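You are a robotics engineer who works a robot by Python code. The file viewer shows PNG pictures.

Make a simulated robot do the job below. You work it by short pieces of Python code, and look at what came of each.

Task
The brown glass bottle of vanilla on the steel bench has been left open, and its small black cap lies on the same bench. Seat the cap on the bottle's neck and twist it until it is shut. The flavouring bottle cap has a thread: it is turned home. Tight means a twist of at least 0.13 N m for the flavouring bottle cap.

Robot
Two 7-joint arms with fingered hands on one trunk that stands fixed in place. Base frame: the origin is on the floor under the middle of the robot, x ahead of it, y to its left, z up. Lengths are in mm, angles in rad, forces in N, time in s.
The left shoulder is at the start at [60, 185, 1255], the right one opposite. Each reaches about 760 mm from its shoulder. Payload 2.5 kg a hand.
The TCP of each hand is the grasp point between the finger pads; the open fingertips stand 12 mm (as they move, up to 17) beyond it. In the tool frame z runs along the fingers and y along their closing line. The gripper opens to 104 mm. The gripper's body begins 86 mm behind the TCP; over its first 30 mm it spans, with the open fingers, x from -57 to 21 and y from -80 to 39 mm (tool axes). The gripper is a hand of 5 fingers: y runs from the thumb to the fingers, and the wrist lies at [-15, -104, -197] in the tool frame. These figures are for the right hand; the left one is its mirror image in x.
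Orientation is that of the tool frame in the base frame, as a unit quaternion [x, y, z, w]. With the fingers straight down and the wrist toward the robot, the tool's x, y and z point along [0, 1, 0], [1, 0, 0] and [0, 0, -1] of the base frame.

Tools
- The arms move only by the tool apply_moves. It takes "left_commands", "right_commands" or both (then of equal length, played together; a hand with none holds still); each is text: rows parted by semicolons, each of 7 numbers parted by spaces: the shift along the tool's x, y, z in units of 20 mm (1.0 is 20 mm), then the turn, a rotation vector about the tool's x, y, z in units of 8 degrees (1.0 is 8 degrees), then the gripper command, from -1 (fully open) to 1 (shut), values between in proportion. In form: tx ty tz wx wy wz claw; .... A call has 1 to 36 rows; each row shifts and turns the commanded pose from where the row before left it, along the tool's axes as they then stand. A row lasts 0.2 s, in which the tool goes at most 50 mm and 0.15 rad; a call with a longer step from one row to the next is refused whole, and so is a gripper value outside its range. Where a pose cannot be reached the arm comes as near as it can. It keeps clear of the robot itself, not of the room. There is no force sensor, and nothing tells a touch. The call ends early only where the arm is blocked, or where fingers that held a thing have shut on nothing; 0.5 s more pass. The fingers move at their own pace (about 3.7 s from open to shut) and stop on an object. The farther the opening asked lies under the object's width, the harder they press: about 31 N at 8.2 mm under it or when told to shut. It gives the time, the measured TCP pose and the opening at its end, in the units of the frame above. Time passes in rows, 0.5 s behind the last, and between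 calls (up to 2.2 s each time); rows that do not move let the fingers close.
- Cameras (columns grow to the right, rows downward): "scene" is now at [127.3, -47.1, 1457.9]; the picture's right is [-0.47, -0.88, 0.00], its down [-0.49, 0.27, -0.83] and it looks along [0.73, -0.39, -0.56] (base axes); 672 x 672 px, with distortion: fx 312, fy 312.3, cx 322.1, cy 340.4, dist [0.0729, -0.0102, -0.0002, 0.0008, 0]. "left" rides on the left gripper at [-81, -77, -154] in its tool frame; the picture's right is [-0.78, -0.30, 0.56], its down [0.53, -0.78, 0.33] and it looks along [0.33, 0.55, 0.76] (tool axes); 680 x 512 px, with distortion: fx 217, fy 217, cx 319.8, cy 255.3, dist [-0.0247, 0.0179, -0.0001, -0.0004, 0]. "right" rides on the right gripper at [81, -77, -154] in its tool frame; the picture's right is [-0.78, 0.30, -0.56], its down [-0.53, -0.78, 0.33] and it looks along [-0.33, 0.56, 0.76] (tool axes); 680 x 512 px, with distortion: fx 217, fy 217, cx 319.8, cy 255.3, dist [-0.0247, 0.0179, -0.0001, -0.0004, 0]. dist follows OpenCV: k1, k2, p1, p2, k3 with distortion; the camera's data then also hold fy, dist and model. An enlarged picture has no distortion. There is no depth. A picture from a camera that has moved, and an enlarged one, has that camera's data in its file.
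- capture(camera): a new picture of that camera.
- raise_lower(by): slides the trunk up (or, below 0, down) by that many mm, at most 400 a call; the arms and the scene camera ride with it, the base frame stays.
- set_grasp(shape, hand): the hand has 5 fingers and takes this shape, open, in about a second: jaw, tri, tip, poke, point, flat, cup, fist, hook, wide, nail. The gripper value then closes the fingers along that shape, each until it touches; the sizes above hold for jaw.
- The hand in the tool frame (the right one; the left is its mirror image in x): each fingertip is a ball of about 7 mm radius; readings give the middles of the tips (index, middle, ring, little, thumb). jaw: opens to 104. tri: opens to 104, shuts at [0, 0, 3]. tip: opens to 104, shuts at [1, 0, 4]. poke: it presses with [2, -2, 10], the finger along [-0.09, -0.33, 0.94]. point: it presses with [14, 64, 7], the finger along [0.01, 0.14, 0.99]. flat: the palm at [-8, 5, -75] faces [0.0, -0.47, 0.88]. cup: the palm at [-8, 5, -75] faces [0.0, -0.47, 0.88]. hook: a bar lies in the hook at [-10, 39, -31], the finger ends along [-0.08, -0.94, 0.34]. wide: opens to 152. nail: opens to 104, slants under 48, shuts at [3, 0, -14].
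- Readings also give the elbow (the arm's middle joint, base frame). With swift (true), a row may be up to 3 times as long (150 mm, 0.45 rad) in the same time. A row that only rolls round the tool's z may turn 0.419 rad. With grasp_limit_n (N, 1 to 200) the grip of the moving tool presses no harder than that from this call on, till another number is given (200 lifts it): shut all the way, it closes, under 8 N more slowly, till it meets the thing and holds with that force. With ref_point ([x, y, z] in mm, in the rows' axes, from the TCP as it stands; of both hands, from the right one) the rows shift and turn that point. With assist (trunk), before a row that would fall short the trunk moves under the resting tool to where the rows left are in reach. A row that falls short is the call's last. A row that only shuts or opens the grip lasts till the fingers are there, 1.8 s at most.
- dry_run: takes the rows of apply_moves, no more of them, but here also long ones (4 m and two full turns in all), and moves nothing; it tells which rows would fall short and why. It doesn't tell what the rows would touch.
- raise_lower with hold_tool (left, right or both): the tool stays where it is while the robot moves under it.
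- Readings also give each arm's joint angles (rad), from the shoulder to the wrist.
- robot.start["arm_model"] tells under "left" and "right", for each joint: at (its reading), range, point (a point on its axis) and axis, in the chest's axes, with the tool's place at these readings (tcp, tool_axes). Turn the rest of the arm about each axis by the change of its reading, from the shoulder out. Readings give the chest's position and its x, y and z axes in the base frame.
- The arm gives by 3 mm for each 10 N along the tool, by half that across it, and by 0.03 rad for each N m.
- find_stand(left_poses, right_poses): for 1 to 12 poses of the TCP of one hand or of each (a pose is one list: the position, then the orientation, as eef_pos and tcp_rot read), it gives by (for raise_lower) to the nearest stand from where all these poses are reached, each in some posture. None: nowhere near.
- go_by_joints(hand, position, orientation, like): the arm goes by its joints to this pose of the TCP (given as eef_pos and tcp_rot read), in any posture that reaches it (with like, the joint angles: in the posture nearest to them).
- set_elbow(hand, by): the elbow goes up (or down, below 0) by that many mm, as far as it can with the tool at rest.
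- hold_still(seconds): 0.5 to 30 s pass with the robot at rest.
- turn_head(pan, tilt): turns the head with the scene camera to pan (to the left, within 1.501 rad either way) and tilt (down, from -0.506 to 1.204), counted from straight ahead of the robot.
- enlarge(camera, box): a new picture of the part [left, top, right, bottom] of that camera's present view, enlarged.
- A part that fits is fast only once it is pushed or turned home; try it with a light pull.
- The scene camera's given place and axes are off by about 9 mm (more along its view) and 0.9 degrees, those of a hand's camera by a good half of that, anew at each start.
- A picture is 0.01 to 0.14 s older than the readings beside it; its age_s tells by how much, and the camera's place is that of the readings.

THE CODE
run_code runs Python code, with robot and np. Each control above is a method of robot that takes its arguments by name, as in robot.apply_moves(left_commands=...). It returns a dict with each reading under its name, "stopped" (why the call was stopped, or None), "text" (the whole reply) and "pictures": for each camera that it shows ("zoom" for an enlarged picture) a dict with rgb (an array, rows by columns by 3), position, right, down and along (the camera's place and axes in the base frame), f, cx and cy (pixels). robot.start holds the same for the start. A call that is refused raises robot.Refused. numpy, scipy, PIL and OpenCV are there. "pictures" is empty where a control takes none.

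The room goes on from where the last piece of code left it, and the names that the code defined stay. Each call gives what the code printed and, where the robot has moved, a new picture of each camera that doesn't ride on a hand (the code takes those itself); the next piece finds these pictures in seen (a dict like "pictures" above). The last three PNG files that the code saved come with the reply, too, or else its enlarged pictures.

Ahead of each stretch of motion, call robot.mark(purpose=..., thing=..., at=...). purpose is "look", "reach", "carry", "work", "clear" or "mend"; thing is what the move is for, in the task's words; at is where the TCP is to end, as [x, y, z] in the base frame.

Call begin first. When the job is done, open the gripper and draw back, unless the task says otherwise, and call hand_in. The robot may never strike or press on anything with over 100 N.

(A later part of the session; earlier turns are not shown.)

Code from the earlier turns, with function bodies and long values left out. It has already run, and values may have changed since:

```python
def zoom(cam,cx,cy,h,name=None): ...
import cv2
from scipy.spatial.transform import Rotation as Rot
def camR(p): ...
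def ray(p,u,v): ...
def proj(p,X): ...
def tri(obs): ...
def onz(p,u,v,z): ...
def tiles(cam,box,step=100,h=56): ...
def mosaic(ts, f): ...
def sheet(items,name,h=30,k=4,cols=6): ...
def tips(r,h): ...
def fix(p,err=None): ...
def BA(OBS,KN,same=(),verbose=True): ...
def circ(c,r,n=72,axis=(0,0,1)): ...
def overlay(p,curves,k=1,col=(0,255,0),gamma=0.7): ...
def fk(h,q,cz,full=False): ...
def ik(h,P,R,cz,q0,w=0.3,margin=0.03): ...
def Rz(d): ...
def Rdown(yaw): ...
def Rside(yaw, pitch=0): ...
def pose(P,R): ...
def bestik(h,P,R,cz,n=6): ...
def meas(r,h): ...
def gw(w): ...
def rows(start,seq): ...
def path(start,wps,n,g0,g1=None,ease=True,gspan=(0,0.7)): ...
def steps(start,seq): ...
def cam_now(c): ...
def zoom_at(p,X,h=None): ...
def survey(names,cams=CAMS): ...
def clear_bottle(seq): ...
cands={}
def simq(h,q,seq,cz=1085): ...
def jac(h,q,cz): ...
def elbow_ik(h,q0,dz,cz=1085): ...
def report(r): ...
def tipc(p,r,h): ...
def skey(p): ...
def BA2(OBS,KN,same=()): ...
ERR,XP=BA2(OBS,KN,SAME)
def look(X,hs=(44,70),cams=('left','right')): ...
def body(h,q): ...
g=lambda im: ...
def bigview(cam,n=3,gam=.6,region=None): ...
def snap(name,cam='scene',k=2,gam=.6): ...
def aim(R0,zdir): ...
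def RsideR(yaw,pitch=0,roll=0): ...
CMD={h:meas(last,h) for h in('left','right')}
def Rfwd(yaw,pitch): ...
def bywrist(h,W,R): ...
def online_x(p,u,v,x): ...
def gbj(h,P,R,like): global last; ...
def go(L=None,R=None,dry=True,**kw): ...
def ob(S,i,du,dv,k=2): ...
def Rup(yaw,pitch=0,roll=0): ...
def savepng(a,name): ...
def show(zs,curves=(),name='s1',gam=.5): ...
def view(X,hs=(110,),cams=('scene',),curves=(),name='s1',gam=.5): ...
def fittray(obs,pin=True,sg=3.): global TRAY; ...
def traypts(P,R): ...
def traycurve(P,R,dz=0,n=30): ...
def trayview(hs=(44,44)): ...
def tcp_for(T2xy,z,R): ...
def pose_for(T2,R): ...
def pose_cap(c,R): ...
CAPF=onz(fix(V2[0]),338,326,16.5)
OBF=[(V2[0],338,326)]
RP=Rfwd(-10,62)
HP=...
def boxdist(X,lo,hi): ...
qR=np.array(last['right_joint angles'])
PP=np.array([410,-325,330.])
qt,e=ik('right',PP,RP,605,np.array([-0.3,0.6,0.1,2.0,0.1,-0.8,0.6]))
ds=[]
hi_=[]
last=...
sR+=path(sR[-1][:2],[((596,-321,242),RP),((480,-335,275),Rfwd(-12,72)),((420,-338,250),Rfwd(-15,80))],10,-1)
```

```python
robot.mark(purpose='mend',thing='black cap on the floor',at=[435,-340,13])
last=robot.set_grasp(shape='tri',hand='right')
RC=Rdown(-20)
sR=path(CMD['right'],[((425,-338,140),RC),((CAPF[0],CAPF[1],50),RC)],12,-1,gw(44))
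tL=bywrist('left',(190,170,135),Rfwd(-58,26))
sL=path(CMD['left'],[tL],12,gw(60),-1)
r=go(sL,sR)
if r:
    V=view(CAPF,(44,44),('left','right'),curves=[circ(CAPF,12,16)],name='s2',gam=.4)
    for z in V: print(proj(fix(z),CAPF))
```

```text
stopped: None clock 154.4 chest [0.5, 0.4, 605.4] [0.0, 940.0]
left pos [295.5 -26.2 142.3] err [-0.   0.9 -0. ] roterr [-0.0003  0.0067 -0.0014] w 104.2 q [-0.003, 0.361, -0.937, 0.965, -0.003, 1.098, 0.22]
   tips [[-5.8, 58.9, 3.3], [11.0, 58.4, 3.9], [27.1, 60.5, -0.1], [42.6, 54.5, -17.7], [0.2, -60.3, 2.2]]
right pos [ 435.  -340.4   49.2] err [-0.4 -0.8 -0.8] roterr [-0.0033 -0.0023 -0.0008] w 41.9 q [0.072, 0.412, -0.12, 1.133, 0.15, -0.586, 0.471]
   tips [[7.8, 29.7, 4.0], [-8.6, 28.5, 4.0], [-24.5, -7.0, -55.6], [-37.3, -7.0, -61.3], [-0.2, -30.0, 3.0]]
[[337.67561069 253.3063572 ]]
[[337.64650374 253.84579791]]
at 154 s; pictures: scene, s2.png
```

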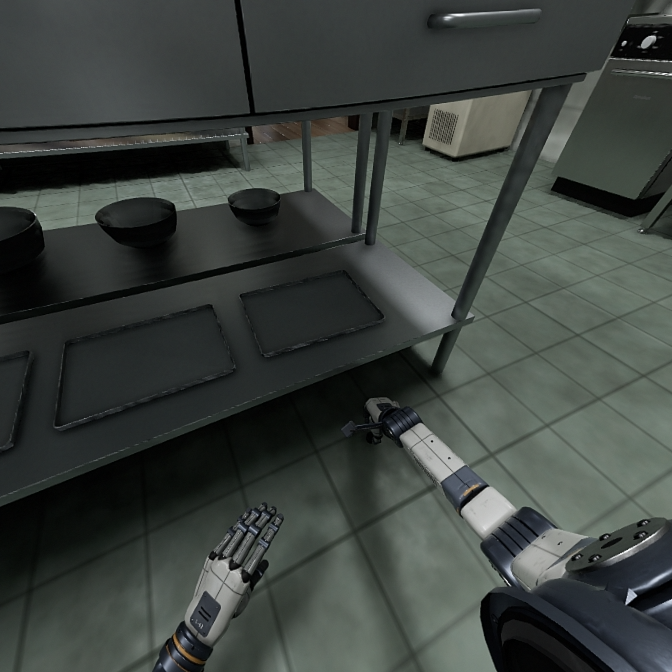

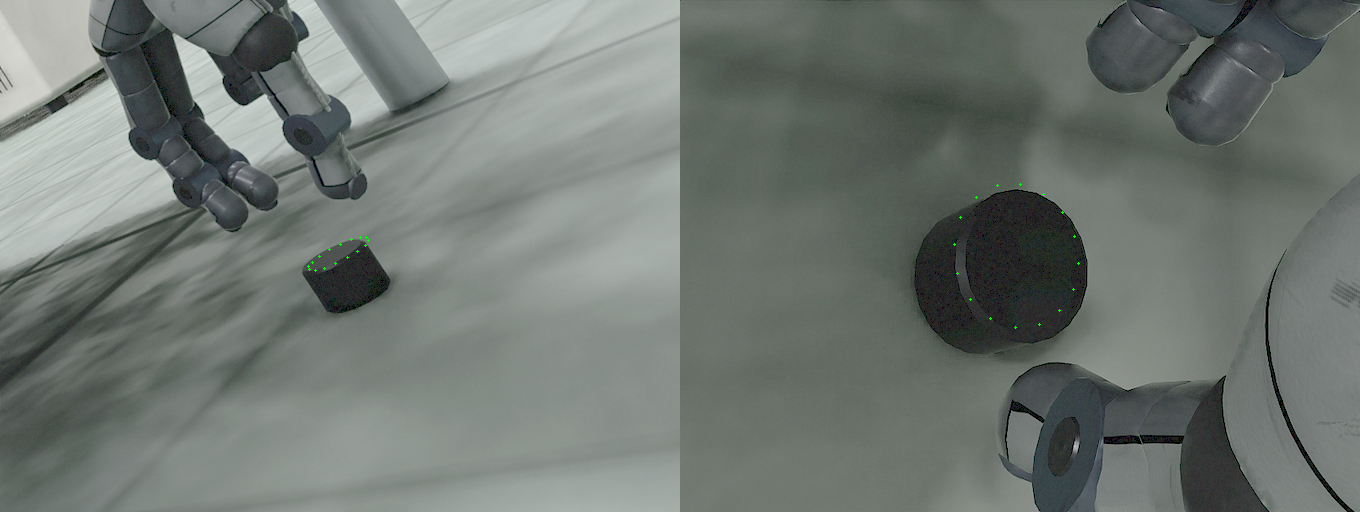

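```python
print(tri([(fix(V[0]),333,255),(fix(V[1]),346,265),(fix(OBF[0][0]),338,326)]))
c=onz(fix(V[1]),346,265,16.5); print(c); CAPF=c
gp=np.array([c[0]+0.3,c[1]+0.4,13.6])
r=go(R=path(CMD['right'],[(gp,RC)],6,gw(44),gw(36)))
def capmodel(c,ax=(0,0,1),n=16):
    ax=np.array(ax,float); return [circ(c,11.9,n,ax),circ(c-15.6*ax,12.9,n,ax)]
V=view(CAPF,(44,44),('left','right'),curves=capmodel(CAPF),name='s2',gam=.4)
P_,R_=meas(last,'right'); print(R_.T@(CAPF-P_))
```

```text
(array([ 435.1, -339.5,   17.1]), [2.0, 2.1, 0.1])
[ 433.71272952 -341.31258085   16.5       ]
stopped: None clock 155.9 chest [0.5, 0.4, 605.4] [0.0, 940.0]
left pos [295.6 -25.9 142.4] err [0.1 1.2 0.1] roterr [-0.      0.0057 -0.003 ] w 104.2 q [-0.005, 0.361, -0.935, 0.965, -0.003, 1.098, 0.22]
   tips [[-5.8, 58.9, 3.3], [11.0, 58.4, 3.9], [27.1, 60.5, -0.1], [42.6, 54.5, -17.7], [0.2, -60.3, 2.2]]
right pos [ 433.9 -340.8   12.9] err [-0.1  0.1 -0.7] roterr [ 0.      0.     -0.0008] w 37.1 q [0.159, 0.367, -0.147, 0.873, 0.14, -0.412, 0.447]
   tips [[8.8, 25.7, 3.9], [-9.4, 25.2, 3.2], [-24.5, -7.0, -55.6], [-36.4, -8.1, -61.5], [0.3, -25.9, 2.5]]
[-0.54571907 -0.00024334 -3.6       ]
at 156 s; pictures: scene, s2.png
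```

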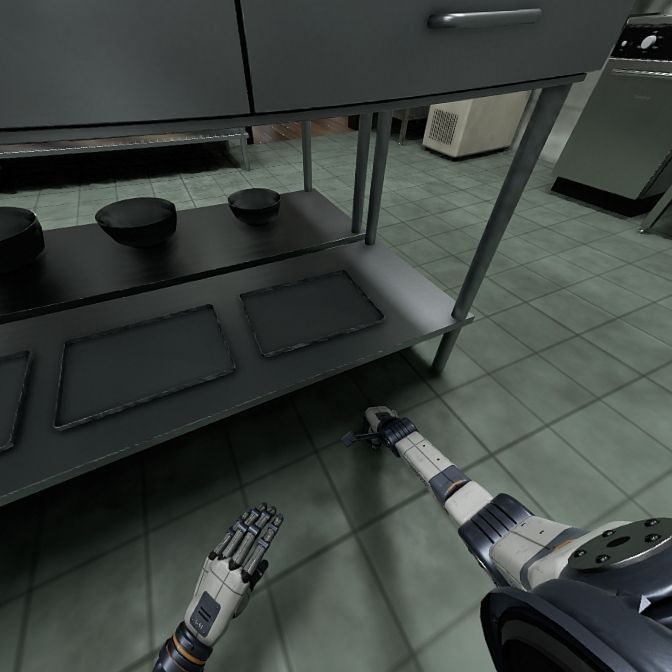

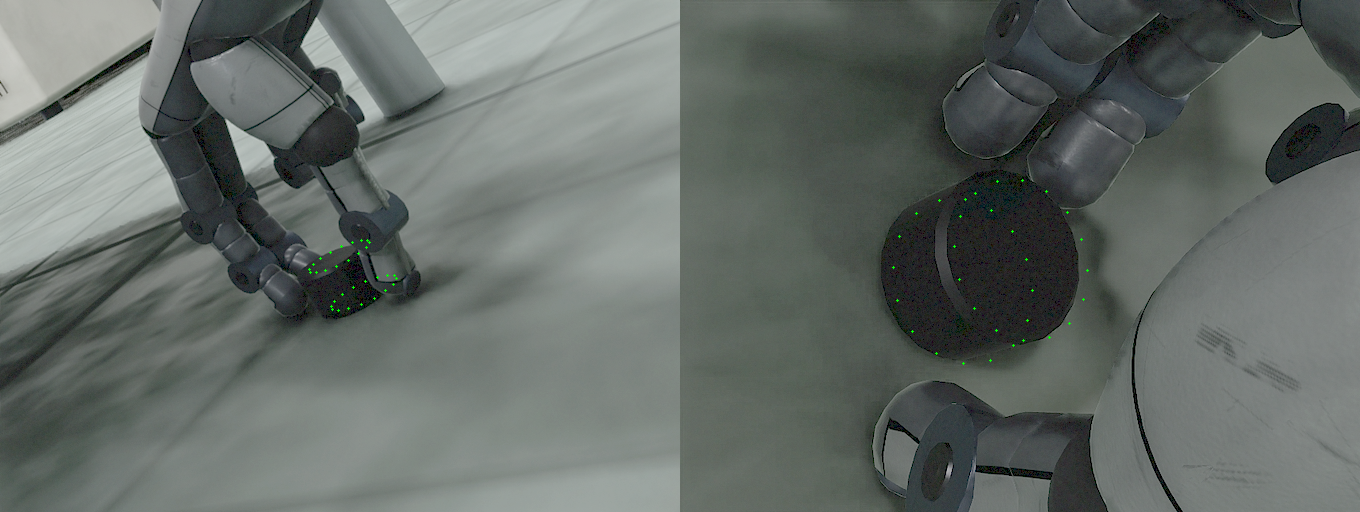

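```python
def intool(p,r,h='right'):
    q=fix(p); P,R=meas(r,h); q=dict(q); q['position']=R.T@(q['position']-P)
    for k in('right','down','along'): q[k]=R.T@q[k]
    return q
q=intool(V[1],last)
print('index',onz(q,989-680,115,3.7),'middle',onz(q,1070-680,167,3.7),'thumb',onz(q,932-680,437,2.8))
print('cap top',onz(q,1012-680,256,-3.3),'bottom',onz(q,949-680,281,12.3))
```

```text
index [ 8.84781603 22.58007157  3.7       ] middle [-8.04430046 22.78360085  3.7       ] thumb [  1.01862084 -27.52535792   2.8       ]
cap top [ 1.02990632 -0.43023707 -3.3       ] bottom [ 1.70435738 -1.51779949 12.3       ]
at 156 s; pictures: none, as the robot has not moved
```

```python
gp=gp+0.6*RC[:,0]
r=go(R=[(gp,RC,gw(36)),(gp,RC,1.0)],grasp_limit_n=4)
BOX=[int(x) for x in(276,247,364,335)]
def handzoom():
    z=robot.enlarge(camera='right',box=BOX)['pictures']['zoom']; z['cam']='right'; return z
H1=handzoom()
last=robot.hold_still(seconds=1.0); print(last['right_gripper_width'],last['right_fingertips'])
H2=handzoom()
show([H1,H2],gam=.4)
```

```text
stopped: None clock 157.6 chest [0.5, 0.4, 605.4] [0.0, 940.0]
left pos [295.6 -26.  142.4] err [0.1 1.1 0.1] roterr [-0.      0.0057 -0.003 ] w 104.2 q [-0.003, 0.361, -0.935, 0.965, -0.003, 1.098, 0.22]
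   tips [[-5.8, 58.9, 3.3], [11.0, 58.4, 3.9], [27.1, 60.5, -0.1], [42.6, 54.5, -17.7], [0.2, -60.3, 2.2]]
right pos [ 435.7 -340.1   12.5] err [ 1.5  0.2 -1.1] roterr [-0.0005 -0.0028 -0.0008] w 18.7 q [0.159, 0.363, -0.145, 0.876, 0.134, -0.415, 0.449]
   tips [[8.2, 17.1, 4.8], [-8.9, 15.4, 4.2], [-26.0, -6.8, -59.3], [-35.7, -8.8, -64.8], [-0.1, -19.6, 3.3]]
18.7 [[8.8, 16.5, 4.5], [-8.9, 15.4, 4.2], [-24.9, -6.0, -60.6], [-36.5, -7.1, -67.7], [-0.1, -19.6, 3.3]]
at 159 s; pictures: scene, s1.png
```

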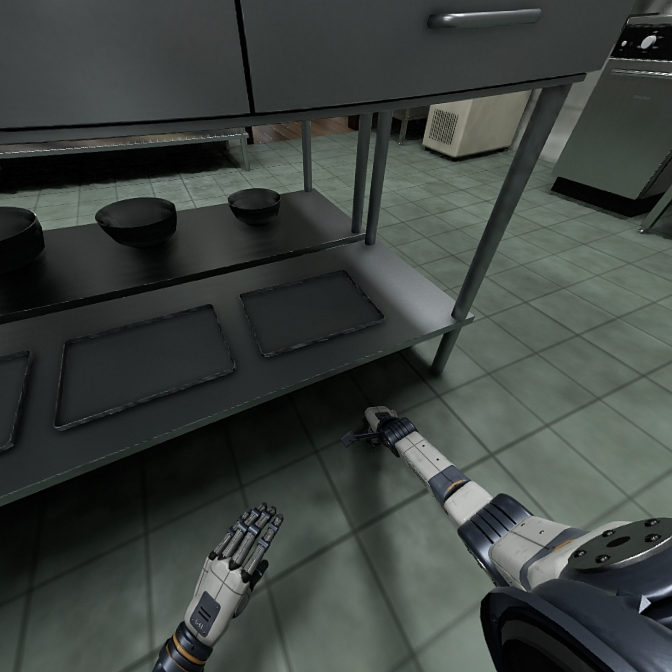

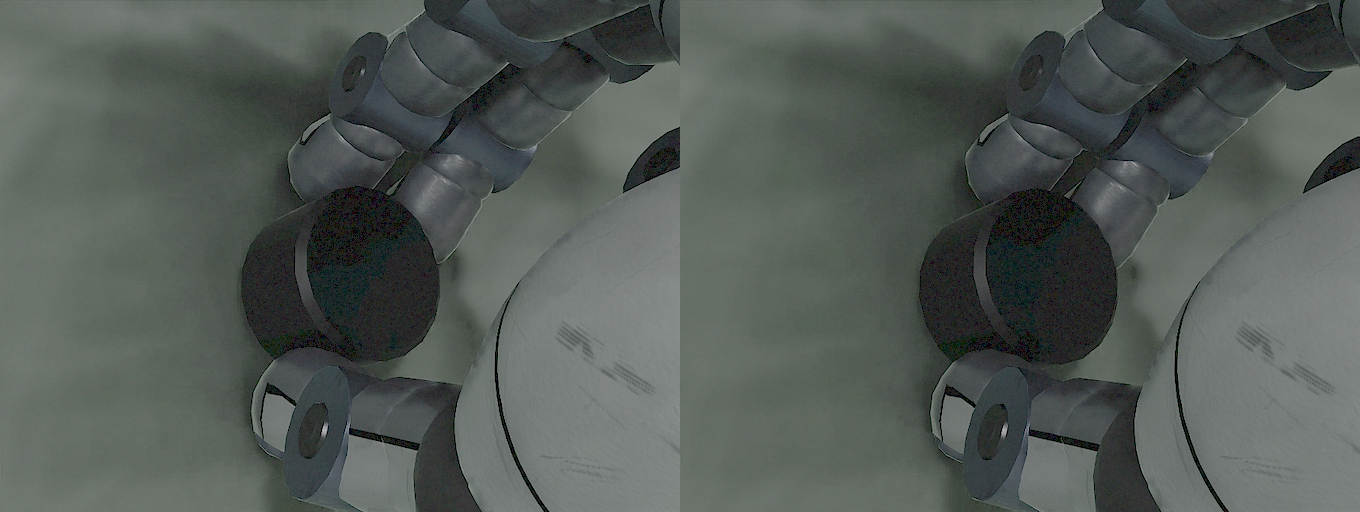

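```python
def gray(z): return cv2.GaussianBlur(((z['rgb'].mean(2)/255)**.5).astype(np.float32),(0,0),1.5)
def shift(a,b,box):
    l,t,r_,b_=box; A=gray(a)[t:b_,l:r_]; B=gray(b)[t-25:b_+25,l-25:r_+25]
    m=cv2.matchTemplate(cv2.resize(B,None,fx=3,fy=3),cv2.resize(A,None,fx=3,fy=3),cv2.TM_CCOEFF_NORMED); _,mx,_,loc=cv2.minMaxLoc(m); return (round(loc[0]/3-25,1),round(loc[1]/3-25,1),round(mx,2))
BX={'capL':(235,225,320,335),'capR':(405,265,448,362),'index':(295,110,400,185),'mid':(400,150,490,200),'thumb':(262,365,370,480)}
def drift(a,b): print({k:shift(a,b,v) for k,v in BX.items()})
drift(H1,H2)
r=go(R=path(CMD['right'],[(gp+[0,0,5],RC)],2,1.0,ease=False))
H3=handzoom(); drift(H2,H3)
show([H2,H3],gam=.4)
```

```text
{'capL': (-1.7, 1.7, 0.99), 'capR': (-2.3, 3.3, 1.0), 'index': (-1.3, -0.7, 0.97), 'mid': (-4.3, 6.3, 0.98), 'thumb': (-0.7, 1.3, 1.0)}
stopped: None clock 159.3 chest [0.5, 0.4, 605.4] [0.0, 940.0]
left pos [295.6 -26.  142.4] err [0.1 1.1 0.1] roterr [-0.      0.0057 -0.003 ] w 104.2 q [-0.003, 0.361, -0.935, 0.965, -0.003, 1.098, 0.22]
   tips [[-5.8, 58.9, 3.3], [11.0, 58.4, 3.9], [27.1, 60.5, -0.1], [42.6, 54.5, -17.7], [0.2, -60.3, 2.2]]
right pos [ 433.2 -341.8   17.5] err [-1.  -1.5 -1.1] roterr [-0.0016 -0.0011 -0.0008] w 18.7 q [0.14, 0.372, -0.14, 0.92, 0.138, -0.442, 0.45]
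   tips [[8.8, 16.5, 4.5], [-9.0, 15.0, 3.9], [-25.6, -4.8, -62.3], [-36.5, -7.1, -67.7], [-0.1, -19.6, 3.3]]
{'capL': (-0.7, -2.0, 0.94), 'capR': (-3.0, 2.7, 0.93), 'index': (1.0, -1.3, 0.96), 'mid': (0.3, 1.3, 0.9), 'thumb': (-3.0, -2.7, 0.99)}
at 159 s; pictures: scene, s1.png
```

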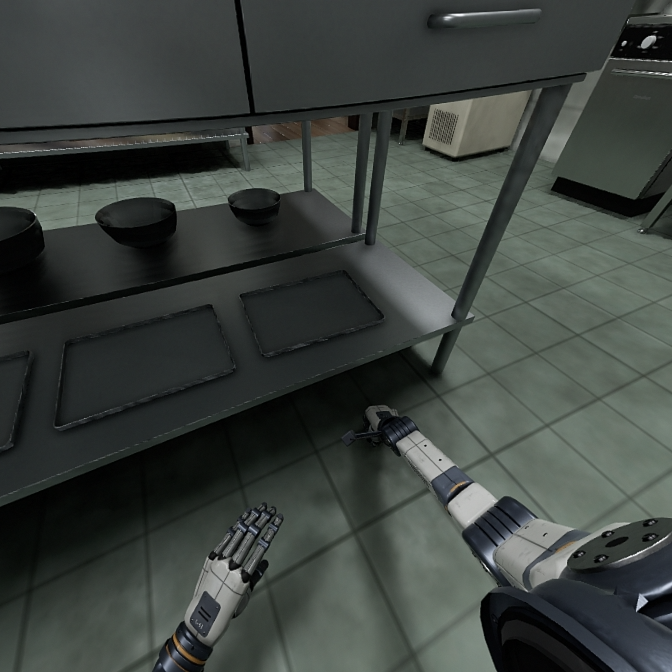

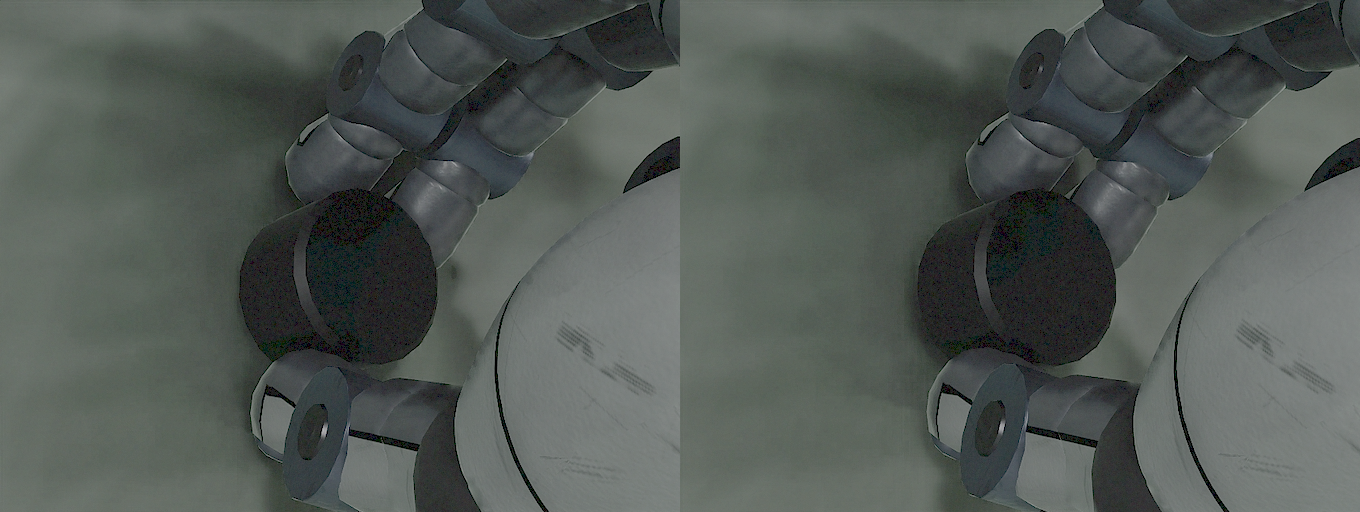

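```python
Hs=[H3]
for i in range(3):
    last=robot.hold_still(seconds=0.7); H=handzoom(); print(last['clock'],last['right_gripper_width'],[last['right_fingertips'][j] for j in(0,1,4)]); drift(Hs[-1],H); Hs.append(H)
    if abs(shift(H3,H,BX['capL'])[0])>7: break
show([H3,Hs[-1]],gam=.4)
```

```text
160.0 18.7 [[8.8, 16.5, 4.5], [-9.0, 15.0, 3.9], [-0.1, -19.6, 3.3]]
{'capL': (0.0, -0.3, 0.99), 'capR': (0.0, 0.0, 1.0), 'index': (0.0, 0.0, 1.0), 'mid': (0.0, 0.0, 1.0), 'thumb': (0.0, 0.0, 1.0)}
160.7 18.7 [[8.8, 16.5, 4.5], [-9.0, 15.0, 3.9], [-0.1, -19.6, 3.3]]
{'capL': (0.0, 0.0, 0.99), 'capR': (0.0, 0.0, 1.0), 'index': (0.0, 0.0, 1.0), 'mid': (0.0, 0.0, 1.0), 'thumb': (0.0, 0.0, 1.0)}
161.4 19.9 [[8.8, 16.5, 4.5], [-9.0, 15.0, 3.9], [-0.1, -19.6, 3.3]]
{'capL': (4.7, 0.0, 0.97), 'capR': (3.0, 1.3, 0.99), 'index': (0.0, 0.3, 0.99), 'mid': (0.0, -0.3, 1.0), 'thumb': (5.7, 5.3, 0.96)}
at 161 s; pictures: scene, s1.png
```

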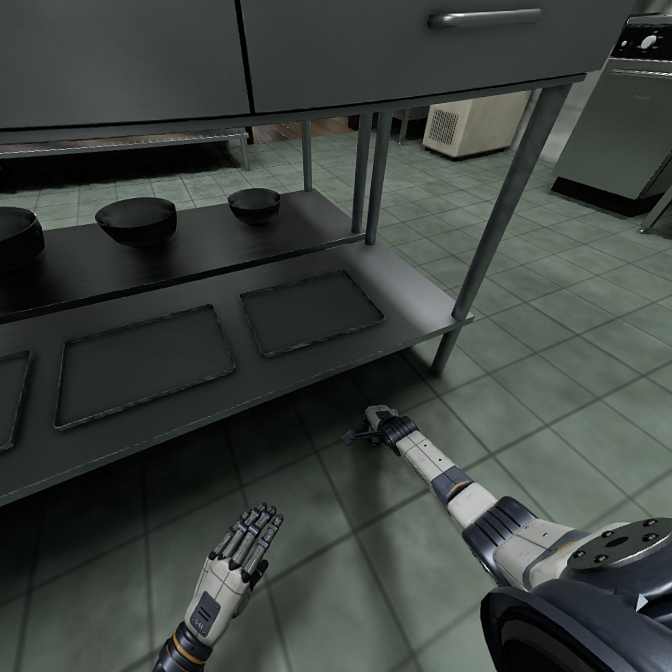

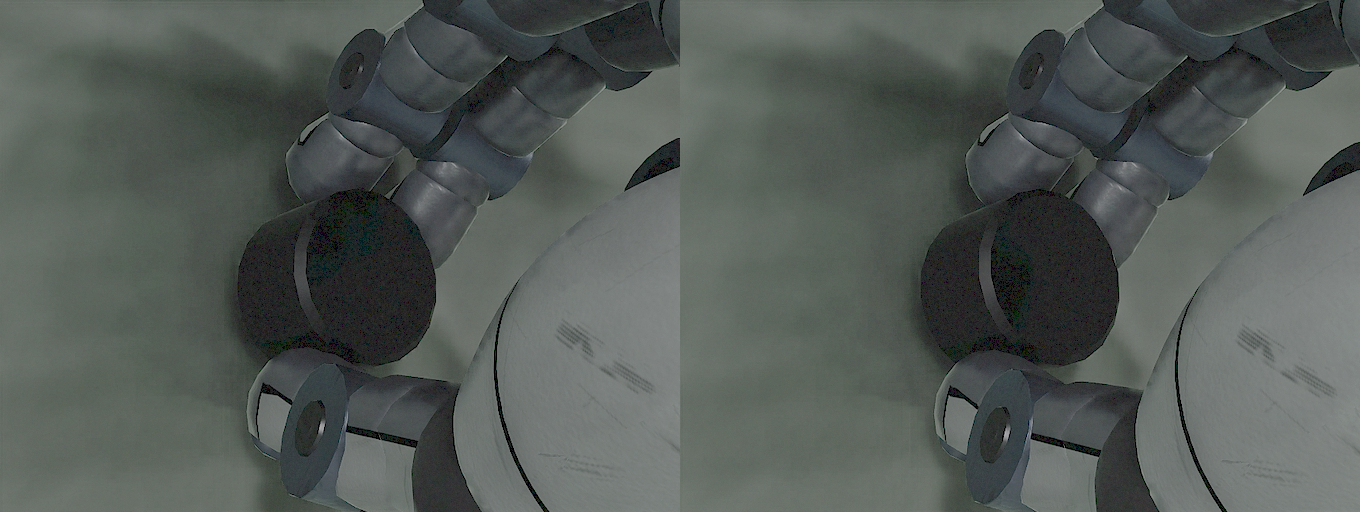

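```python
for i in range(3):
    last=robot.hold_still(seconds=1.2); H=handzoom(); print(last['clock'],last['right_gripper_width'],[last['right_fingertips'][j] for j in(0,1,4)]); drift(Hs[-1],H); Hs.append(H)
zl2=look(CAPF+[0,0,5],(44,),('left',))[0]
show([zl2,Hs[-1]],gam=.4)
```

```text
162.6 20.2 [[8.8, 16.5, 4.5], [-9.3, 14.4, 3.0], [-0.1, -19.6, 3.3]]
{'capL': (-5.0, 3.3, 0.94), 'capR': (-0.3, -1.3, 1.0), 'index': (0.0, 0.0, 0.99), 'mid': (2.0, -2.0, 0.98), 'thumb': (-3.3, -1.7, 0.99)}
163.8 20.2 [[8.8, 16.5, 4.5], [-9.3, 14.4, 3.0], [-0.1, -19.6, 3.3]]
{'capL': (0.0, 0.0, 0.99), 'capR': (0.0, 0.0, 1.0), 'index': (0.0, 0.0, 1.0), 'mid': (0.0, 0.0, 1.0), 'thumb': (0.0, 0.0, 1.0)}
165.0 20.2 [[8.8, 16.5, 4.5], [-9.3, 14.4, 3.0], [-0.1, -19.6, 3.3]]
{'capL': (0.0, 0.0, 0.99), 'capR': (0.0, 0.0, 1.0), 'index': (0.0, 0.0, 1.0), 'mid': (0.0, 0.0, 1.0), 'thumb': (0.0, 0.0, 1.0)}
at 165 s; pictures: scene, s1.png
```

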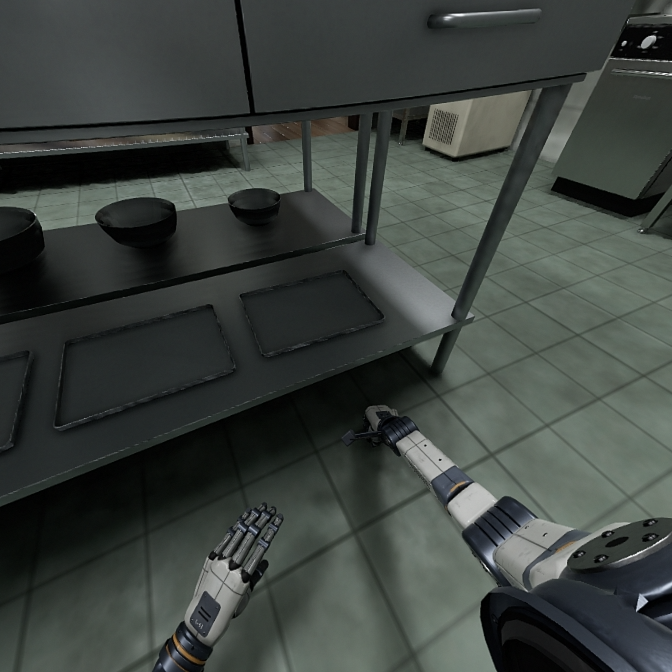

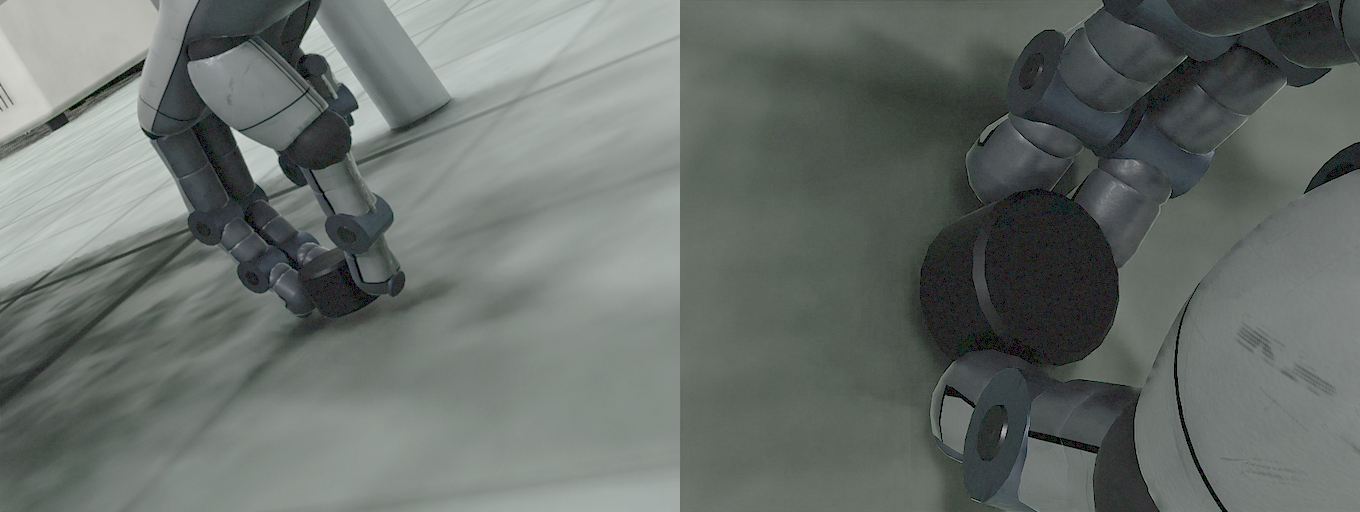

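```python
NK=XP['neck'].copy(); hv=NK+[0,0,34]
robot.mark(purpose='carry',thing='black cap to the neck of the vanilla bottle',at=[float(x) for x in hv.round()])
sR=path(CMD['right'],[((425,-340,50),RC),((385,-335,150),Rdown(-8))],14,1.0)
sL=path(CMD['left'],[((340,90,200),Rfwd(-45,40))],14,-1)
r=go(sL,sR)
def chk():
    H=handzoom(); print('w',last['right_gripper_width'],[last['right_fingertips'][j] for j in(0,1,4)]); drift(Hs[-1],H); Hs.append(H)
chk(); show([Hs[-2],Hs[-1]],gam=.4)
```

```text
stopped: None clock 168.2 chest [-0.2, 0.2, 604.4] [0.0, 940.0]
left pos [339.8  90.4 198.9] err [-0.2  0.4 -1.1] roterr [-0.0052  0.0023  0.001 ] w 104.2 q [-0.25, 0.789, -0.665, 1.641, 0.201, 0.576, 0.244]
   tips [[-5.8, 58.9, 3.3], [11.0, 58.4, 3.9], [27.1, 60.5, -0.1], [42.6, 54.5, -17.7], [0.2, -60.3, 2.2]]
right pos [ 384.6 -334.7  149.6] err [-0.4  0.3 -0.4] roterr [-0.0043 -0.0011 -0.0033] w 19.2 q [-0.267, 0.724, -0.052, 1.756, 0.424, -0.805, 0.428]
   tips [[8.8, 16.5, 4.5], [-8.4, 16.6, 4.8], [-24.8, -6.2, -61.9], [-36.4, -6.8, -67.6], [0.7, -18.9, 3.0]]
w 19.2 [[8.8, 16.5, 4.5], [-8.4, 16.6, 4.8], [0.7, -18.9, 3.0]]
{'capL': (3.3, -9.3, 0.88), 'capR': (-1.0, -2.3, 0.97), 'index': (-1.0, -3.0, 0.65), 'mid': (-1.7, -0.7, 0.86), 'thumb': (0.7, -4.0, 0.88)}
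at 168 s; pictures: scene, s1.png
```

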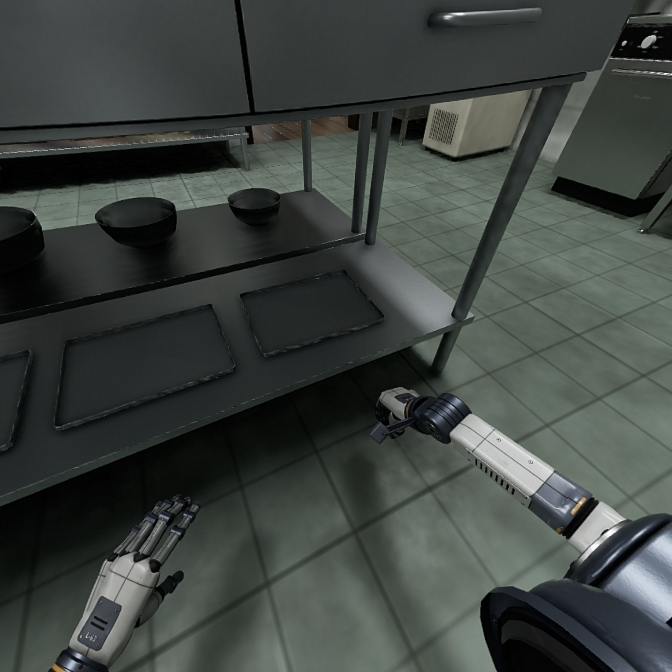

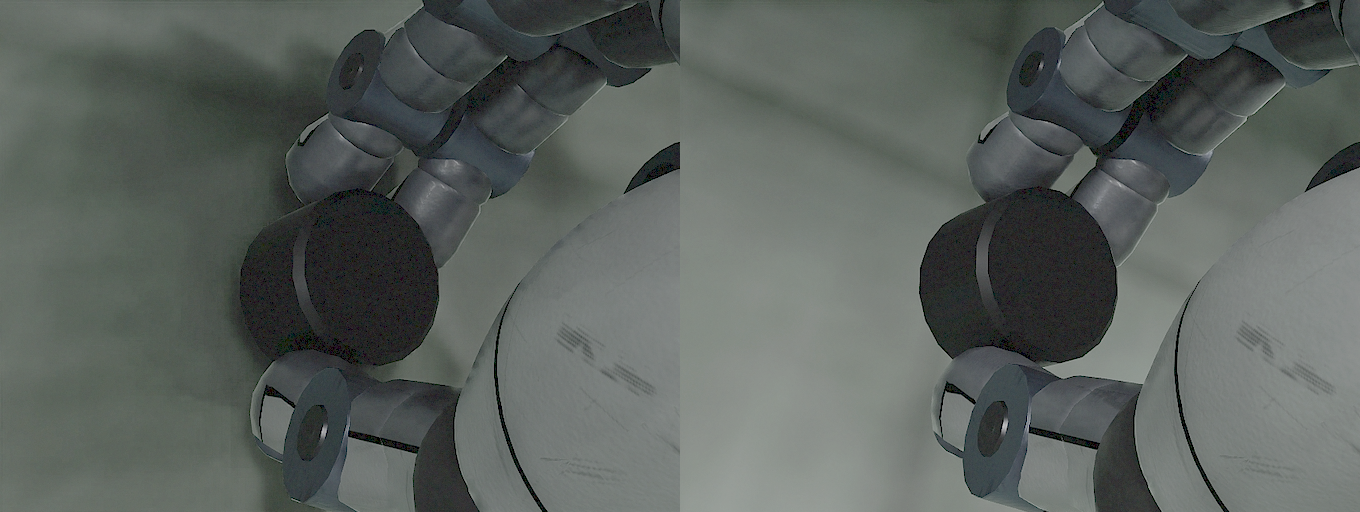

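```python
for by in(400,80):
    last=robot.raise_lower(by=by); print(last['stopped'],last['clock'])
    for h in CMD: CMD[h]=(CMD[h][0]+[0,0,by],CMD[h][1])
    chk()
    if last['stopped']: break
report(last); show([Hs[-3],Hs[-1]],gam=.4)
RL=Rside(-82); gL=np.array([NK[0],NK[1],976.])-1.0*RL[:,2]
sR=path(CMD['right'],[((385,-325,850),Rdown(5)),((410,-318,1010),Rdown(18)),((475,-313,1082),Rdown(33)),(hv,Rdown(45))],22,1.0)
sL=path(CMD['left'],[((380,110,880),Rfwd(-58,22)@Rot.from_euler('z',-45,degrees=True).as_matrix()),((420,90,990),Rside(-72)),((500,20,995),Rside(-78))],22,-1)
print(steps(CMD['right'],sR),steps(CMD['left'],sL))
qa=simq('right',np.array(last['right_joint angles']),sR); qb=simq('left',np.array(last['left_joint angles']),sL); print(qa[3::3].round(2)); print(qb[3::6].round(2))
ext=path(sL[-1][:2],[(gL-100*RL[:,2],RL),(gL,RL)],12,-1)
print(robot.dry_run(left_commands=rows(CMD['left'],sL+ext),right_commands=rows(CMD['right'],sR+[sR[-1]]*12))['text'].split('\n')[0])
```

```text
None 173.5
w 20.9 [[8.8, 16.5, 4.5], [-8.4, 14.8, 3.0], [0.6, -19.2, 2.5]]
{'capL': (-2.7, 2.0, 0.79), 'capR': (-9.3, 11.7, 0.78), 'index': (-0.3, 0.7, 0.89), 'mid': (2.0, 1.3, 0.84), 'thumb': (-2.7, 2.0, 0.92)}
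None 175.1
w 20.4 [[8.8, 16.5, 4.5], [-8.4, 14.8, 3.0], [-0.3, -19.0, 3.9]]
{'capL': (1.0, 3.3, 0.92), 'capR': (1.3, 1.7, 0.89), 'index': (-0.3, 1.3, 0.98), 'mid': (0.3, 0.3, 0.99), 'thumb': (3.0, 2.7, 0.96)}
left pos [339.3  90.3 679.1] err [-0.7  0.3 -0.9] roterr [-0.0066  0.0008 -0.001 ] w 104.2 q [-0.237, 0.799, -0.688, 1.639, 0.236, 0.581, 0.218]
   tips [[-5.8, 58.9, 3.3], [11.0, 58.4, 3.9], [27.1, 60.5, -0.1], [42.6, 54.5, -17.7], [0.2, -60.3, 2.2]]
right pos [ 384.1 -335.   629.2] err [-0.9  0.  -0.8] roterr [-0.003  -0.0026 -0.0033] w 20.4 q [-0.267, 0.726, -0.056, 1.754, 0.422, -0.801, 0.431]
   tips [[8.8, 16.5, 4.5], [-8.4, 14.8, 3.0], [-24.8, -6.2, -61.9], [-36.4, -6.8, -67.6], [-0.3, -19.0, 3.9]]
(np.float64(36.7), np.float64(0.082)) (np.float64(29.2), np.float64(0.135))
[[-0.31  0.85  0.02  1.92  0.55 -0.91  0.43  0.  ]
 [-0.35  1.04  0.24  2.13  0.84 -1.09  0.39  0.  ]
 [-0.26  1.22  0.47  2.18  1.2  -1.3   0.3   0.  ]
 [-0.13  1.61  0.5   1.99  1.65 -1.26  0.18  0.  ]
 [-0.4   2.02  0.71  1.53  2.14 -1.2  -0.26  0.  ]
 [-0.76  2.28  0.88  1.02  2.41 -1.3  -0.69  0.  ]
 [-0.91  2.42  0.94  0.72  2.5  -1.4  -0.86  0.  ]]
[[-0.29  0.88 -0.61  1.8   0.35  0.52  0.3   0.  ]
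 [-0.5   0.91 -0.18  2.23  0.83  0.24  0.53  0.  ]
 [-0.19  0.58  0.06  2.39  1.03 -0.53  1.22  0.  ]
 [ 0.29  0.39 -0.25  2.02  0.97 -0.63  1.22  0.  ]]
every row is in reach
at 175 s; pictures: scene, s1.png
```

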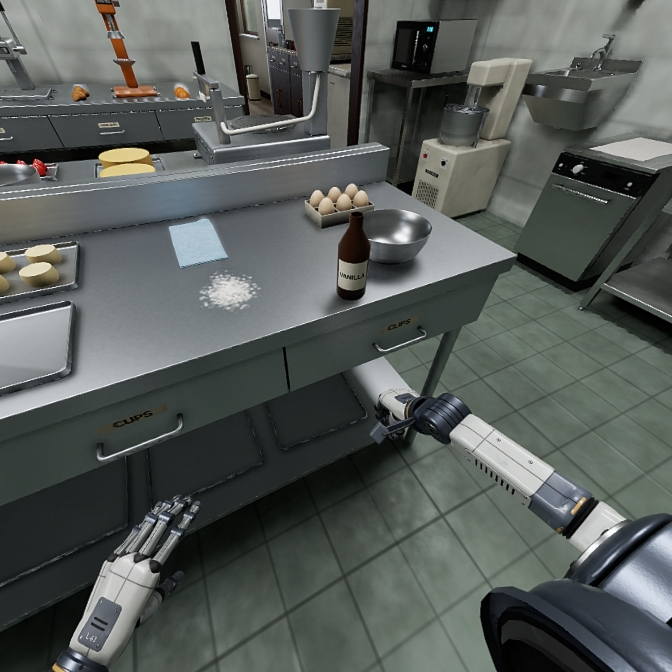

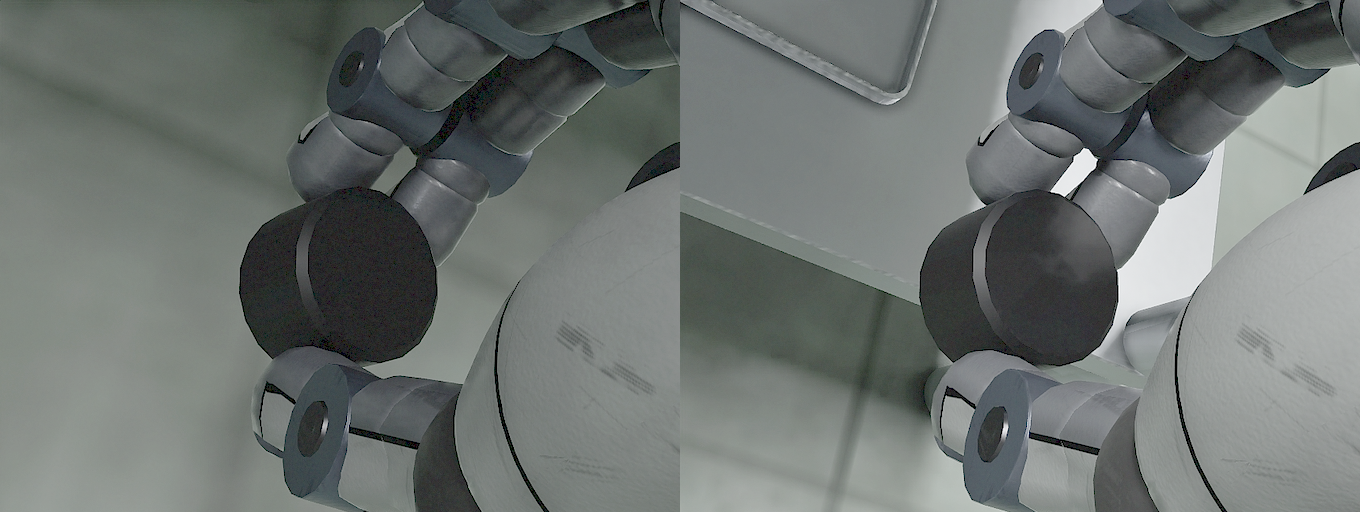

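```python
qR=np.array(last['right_joint angles'])
opts={'a':[((400,-260,800),Rdown(0)),((425,-205,935),Rdown(8)),((505,-205,1010),Rdown(22)),((540,-255,1080),Rdown(36))],
'b':[((405,-270,800),Rdown(15)),((440,-215,925),Rdown(30)),((520,-205,975),Rdown(35)),((548,-255,1075),Rdown(40))],
'c':[((400,-300,850),Rfwd(5,65)),((440,-280,1030),Rfwd(15,60)),((510,-290,1090),Rfwd(30,72))]}
for k,w in opts.items():
    sR=path(CMD['right'],w+[(hv,Rdown(45))],24,1.0); cands[k]=sR
    print(k,simq('right',qR,sR)[[7,11,15,19,23]].round(2))
```

```text
a [[-0.04  0.89 -0.04  2.23  0.63 -1.35  0.53  0.  ]
 [ 0.63  0.79 -0.23  2.25  0.87 -1.83  0.56  0.  ]
 [ 1.13  0.63 -0.36  1.69  1.   -1.85  0.15  0.  ]
 [ 1.52  0.59 -0.39  1.03  1.1  -1.88 -0.46  0.  ]
 [ 1.65  0.6  -0.42  0.72  1.1  -1.88 -0.76  0.  ]]
b [[-0.13  1.04 -0.02  2.11  0.86 -1.09  0.3   0.  ]
 [ 0.5   1.   -0.21  2.11  1.15 -1.47  0.19  0.  ]
 [ 1.1   0.7  -0.45  1.57  1.16 -1.67 -0.11  0.  ]
 [ 1.55  0.61 -0.5   0.98  1.19 -1.83 -0.49  0.  ]
 [ 1.67  0.63 -0.52  0.72  1.18 -1.85 -0.74  0.  ]]
c [[-0.59  0.86  0.34  2.25  0.56 -0.74  0.43  0.  ]
 [-0.59  1.07  0.73  2.4   0.97 -0.85  0.39  0.  ]
 [-0.43  1.57  0.85  2.03  1.6  -0.86  0.17  0.  ]
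 [-0.81  2.17  1.04  1.15  2.31 -1.17 -0.59  0.  ]
 [-0.96  2.4   1.07  0.72  2.39 -1.43 -0.83  0.  ]]
at 175 s; pictures: none, as the robot has not moved
```

```python
sR=path(CMD['right'],[((386,-268,795),Rdown(0)),((422,-205,938),Rdown(8)),((503,-203,1012),Rdown(22)),((540,-255,1082),Rdown(36)),(hv,Rdown(45))],26,1.0)
sL=path(CMD['left'],[((372,105,880),Rfwd(-58,22)@Rot.from_euler('z',-45,degrees=True).as_matrix()),((420,80,990),Rside(-72)),((495,-20,992),Rside(-79)),(gL-110*RL[:,2],RL),(gL-50*RL[:,2],RL),(gL,RL)],36,-1,gw(86),gspan=(.8,1))
sR+=[sR[-1]]*10
print(steps(CMD['right'],sR),steps(CMD['left'],sL))
qa=simq('right',qR,sR); qb=simq('left',np.array(last['left_joint angles']),sL); print(qa[-1].round(2),qb[-1].round(2))
dm=[round(np.linalg.norm(body('right',a[:7])[:,None]-body('left',b[:7])[None],axis=2).min()) for a,b in zip(qa,qb)]; print(dm)
HL=np.array([[x,y,z] for x in(58,-24) for y in(-68,74) for z in(-110,10)],float)
print('bench',min(boxdist(P+HL@R.T,[504,-700,690],[1000,2000,901]).min() for P,R,_ in sL),min(boxdist(P+HP@R.T,[504,-700,690],[1000,2000,901]).min() for P,R,_ in sR),
 'handles',min(boxdist(P+HL@R.T,[465,0,760],[510,180,810]).min() for P,R,_ in sL),min(boxdist(P+HP@R.T,[465,-490,760],[510,-320,810]).min() for P,R,_ in sR))
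if qa[-1][1]<1 and min(dm)>100 and steps(CMD['left'],sL)[1]<.149:
    r=go(sL,sR)
    if r:
        chk()
        V=view(NK+[0,0,16],(44,44),('left','right'),curves=[circ(NK,11,16),circ(NK-[0,0,20],11,16)],name='s2',gam=.6)
        F={c:cam_now(c) for c in('left','right')}; savepng(np.hstack([F[c]['rgb'] for c in F]),'s3')
```

```text
(np.float64(35.7), np.float64(0.073)) (np.float64(41.0), np.float64(0.122))
[ 1.65  0.6  -0.44  0.72  1.11 -1.87 -0.75  0.  ] [ 0.81 -0.4  -0.78  0.95 -0.11 -0.23  2.    0.  ]
[318, 318, 317, 317, 316, 316, 316, 316, 316, 314, 311, 310, 312, 314, 314, 314, 311, 309, 318, 326, 311, 286, 263, 242, 217, 190, 163, 140, 123, 113, 108, 107, 108, 107, 107, 107]
bench 17.0 47.993057228959444 handles 27.935714178623872 24.82032901610371
stopped: None clock 183.7 chest [0.3, 0.1, 1085.9] [-480.0, 460.0]
left pos [ 545.4 -308.7  975.9] err [ 0.2  0.9 -0.1] roterr [-0.0024  0.0058  0.0004] w 86.1 q [1.018, -0.264, -1.203, 0.96, -0.527, -0.318, 2.936]
   tips [[-5.8, 44.2, 5.0], [10.9, 47.4, 3.8], [27.1, 50.9, -0.6], [43.5, 49.1, -15.3], [0.2, -38.2, 4.9]]
right pos [ 542.9 -310.5 1082.4] err [-2.5  0.1 -0.2] roterr [0.0026 0.0011 0.0014] w 18.8 q [1.66, 0.634, -0.518, 0.733, 1.192, -1.852, -0.737]
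   tips [[8.8, 16.5, 4.5], [-7.2, 16.2, 4.2], [-24.8, -6.2, -61.9], [-36.4, -6.8, -67.6], [0.7, -17.2, 2.9]]
w 18.8 [[8.8, 16.5, 4.5], [-7.2, 16.2, 4.2], [0.7, -17.2, 2.9]]
{'capL': (1.3, -7.7, 0.72), 'capR': (-1.7, -5.3, 0.88), 'index': (-2.7, 2.3, 0.78), 'mid': (0.0, -1.0, 0.73), 'thumb': (-3.0, -6.3, 0.79)}
at 184 s; pictures: scene, s2.png, s3.png
```

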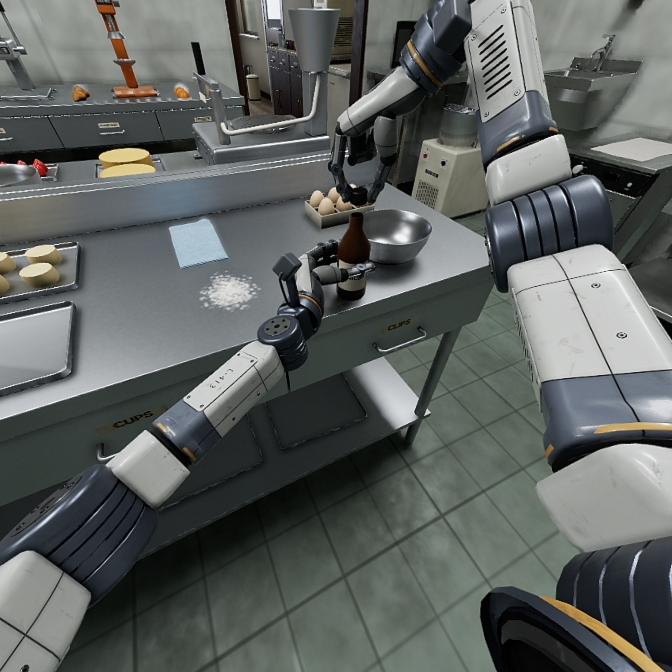

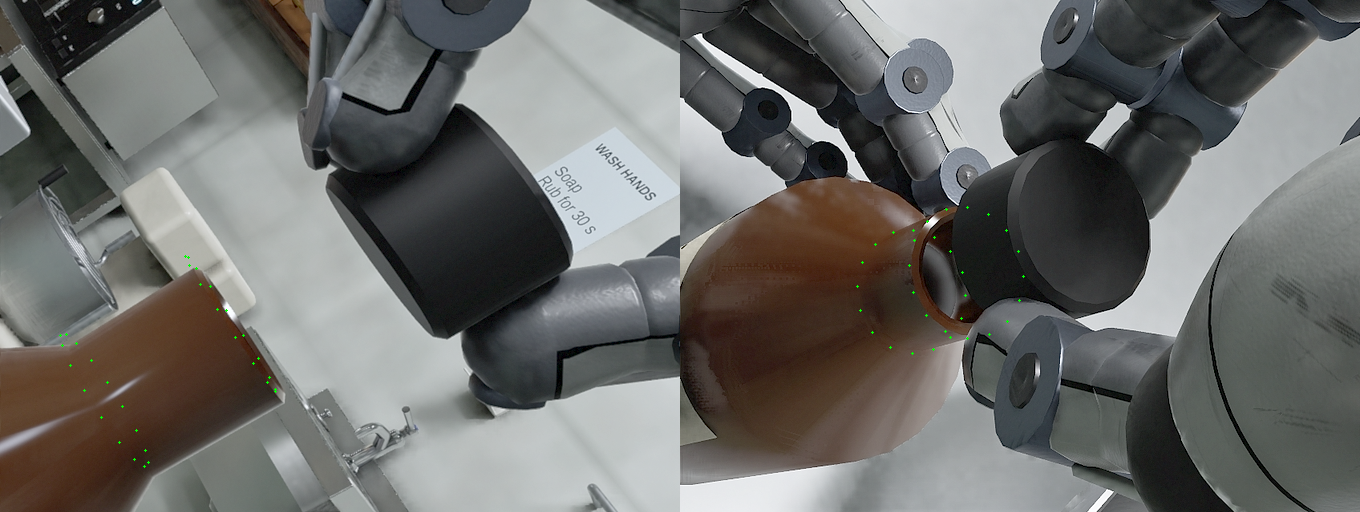

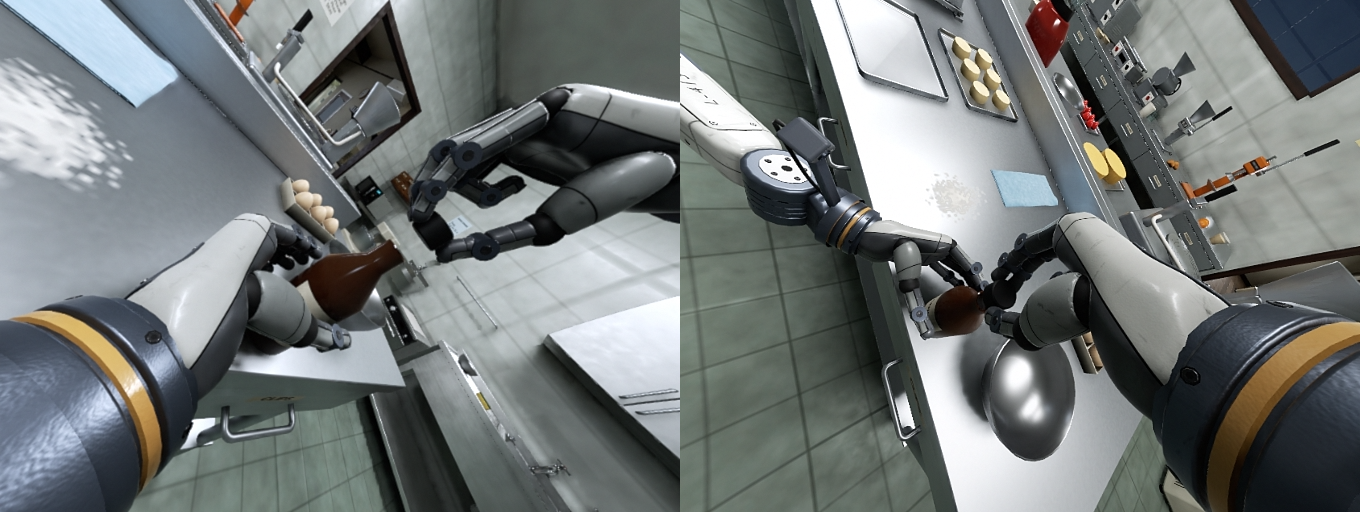

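```python
VH=V
pl=cam_now('left'); u,v=proj(fix(pl),NK+[0,0,26])[0]
zz=[zoom('left',u,v,22) for _ in range(1)]; zz[0]['cam']='left'; print(zz[0]['f'])
ps=cam_now('scene'); u,v=proj(fix(ps),NK+[0,0,20])[0]; z2_=zoom('scene',u,v,24); z2_['cam']='scene'
pr=cam_now('right'); u,v=proj(fix(pr),NK+[0,0,30])[0]; z3_=zoom('right',u,v,22); z3_['cam']='right'
show([zz[0],z3_],gam=.45); show([z2_],name='s2',gam=.5)
```

```text
2514.2
at 184 s; pictures: s1.png, s2.png
```

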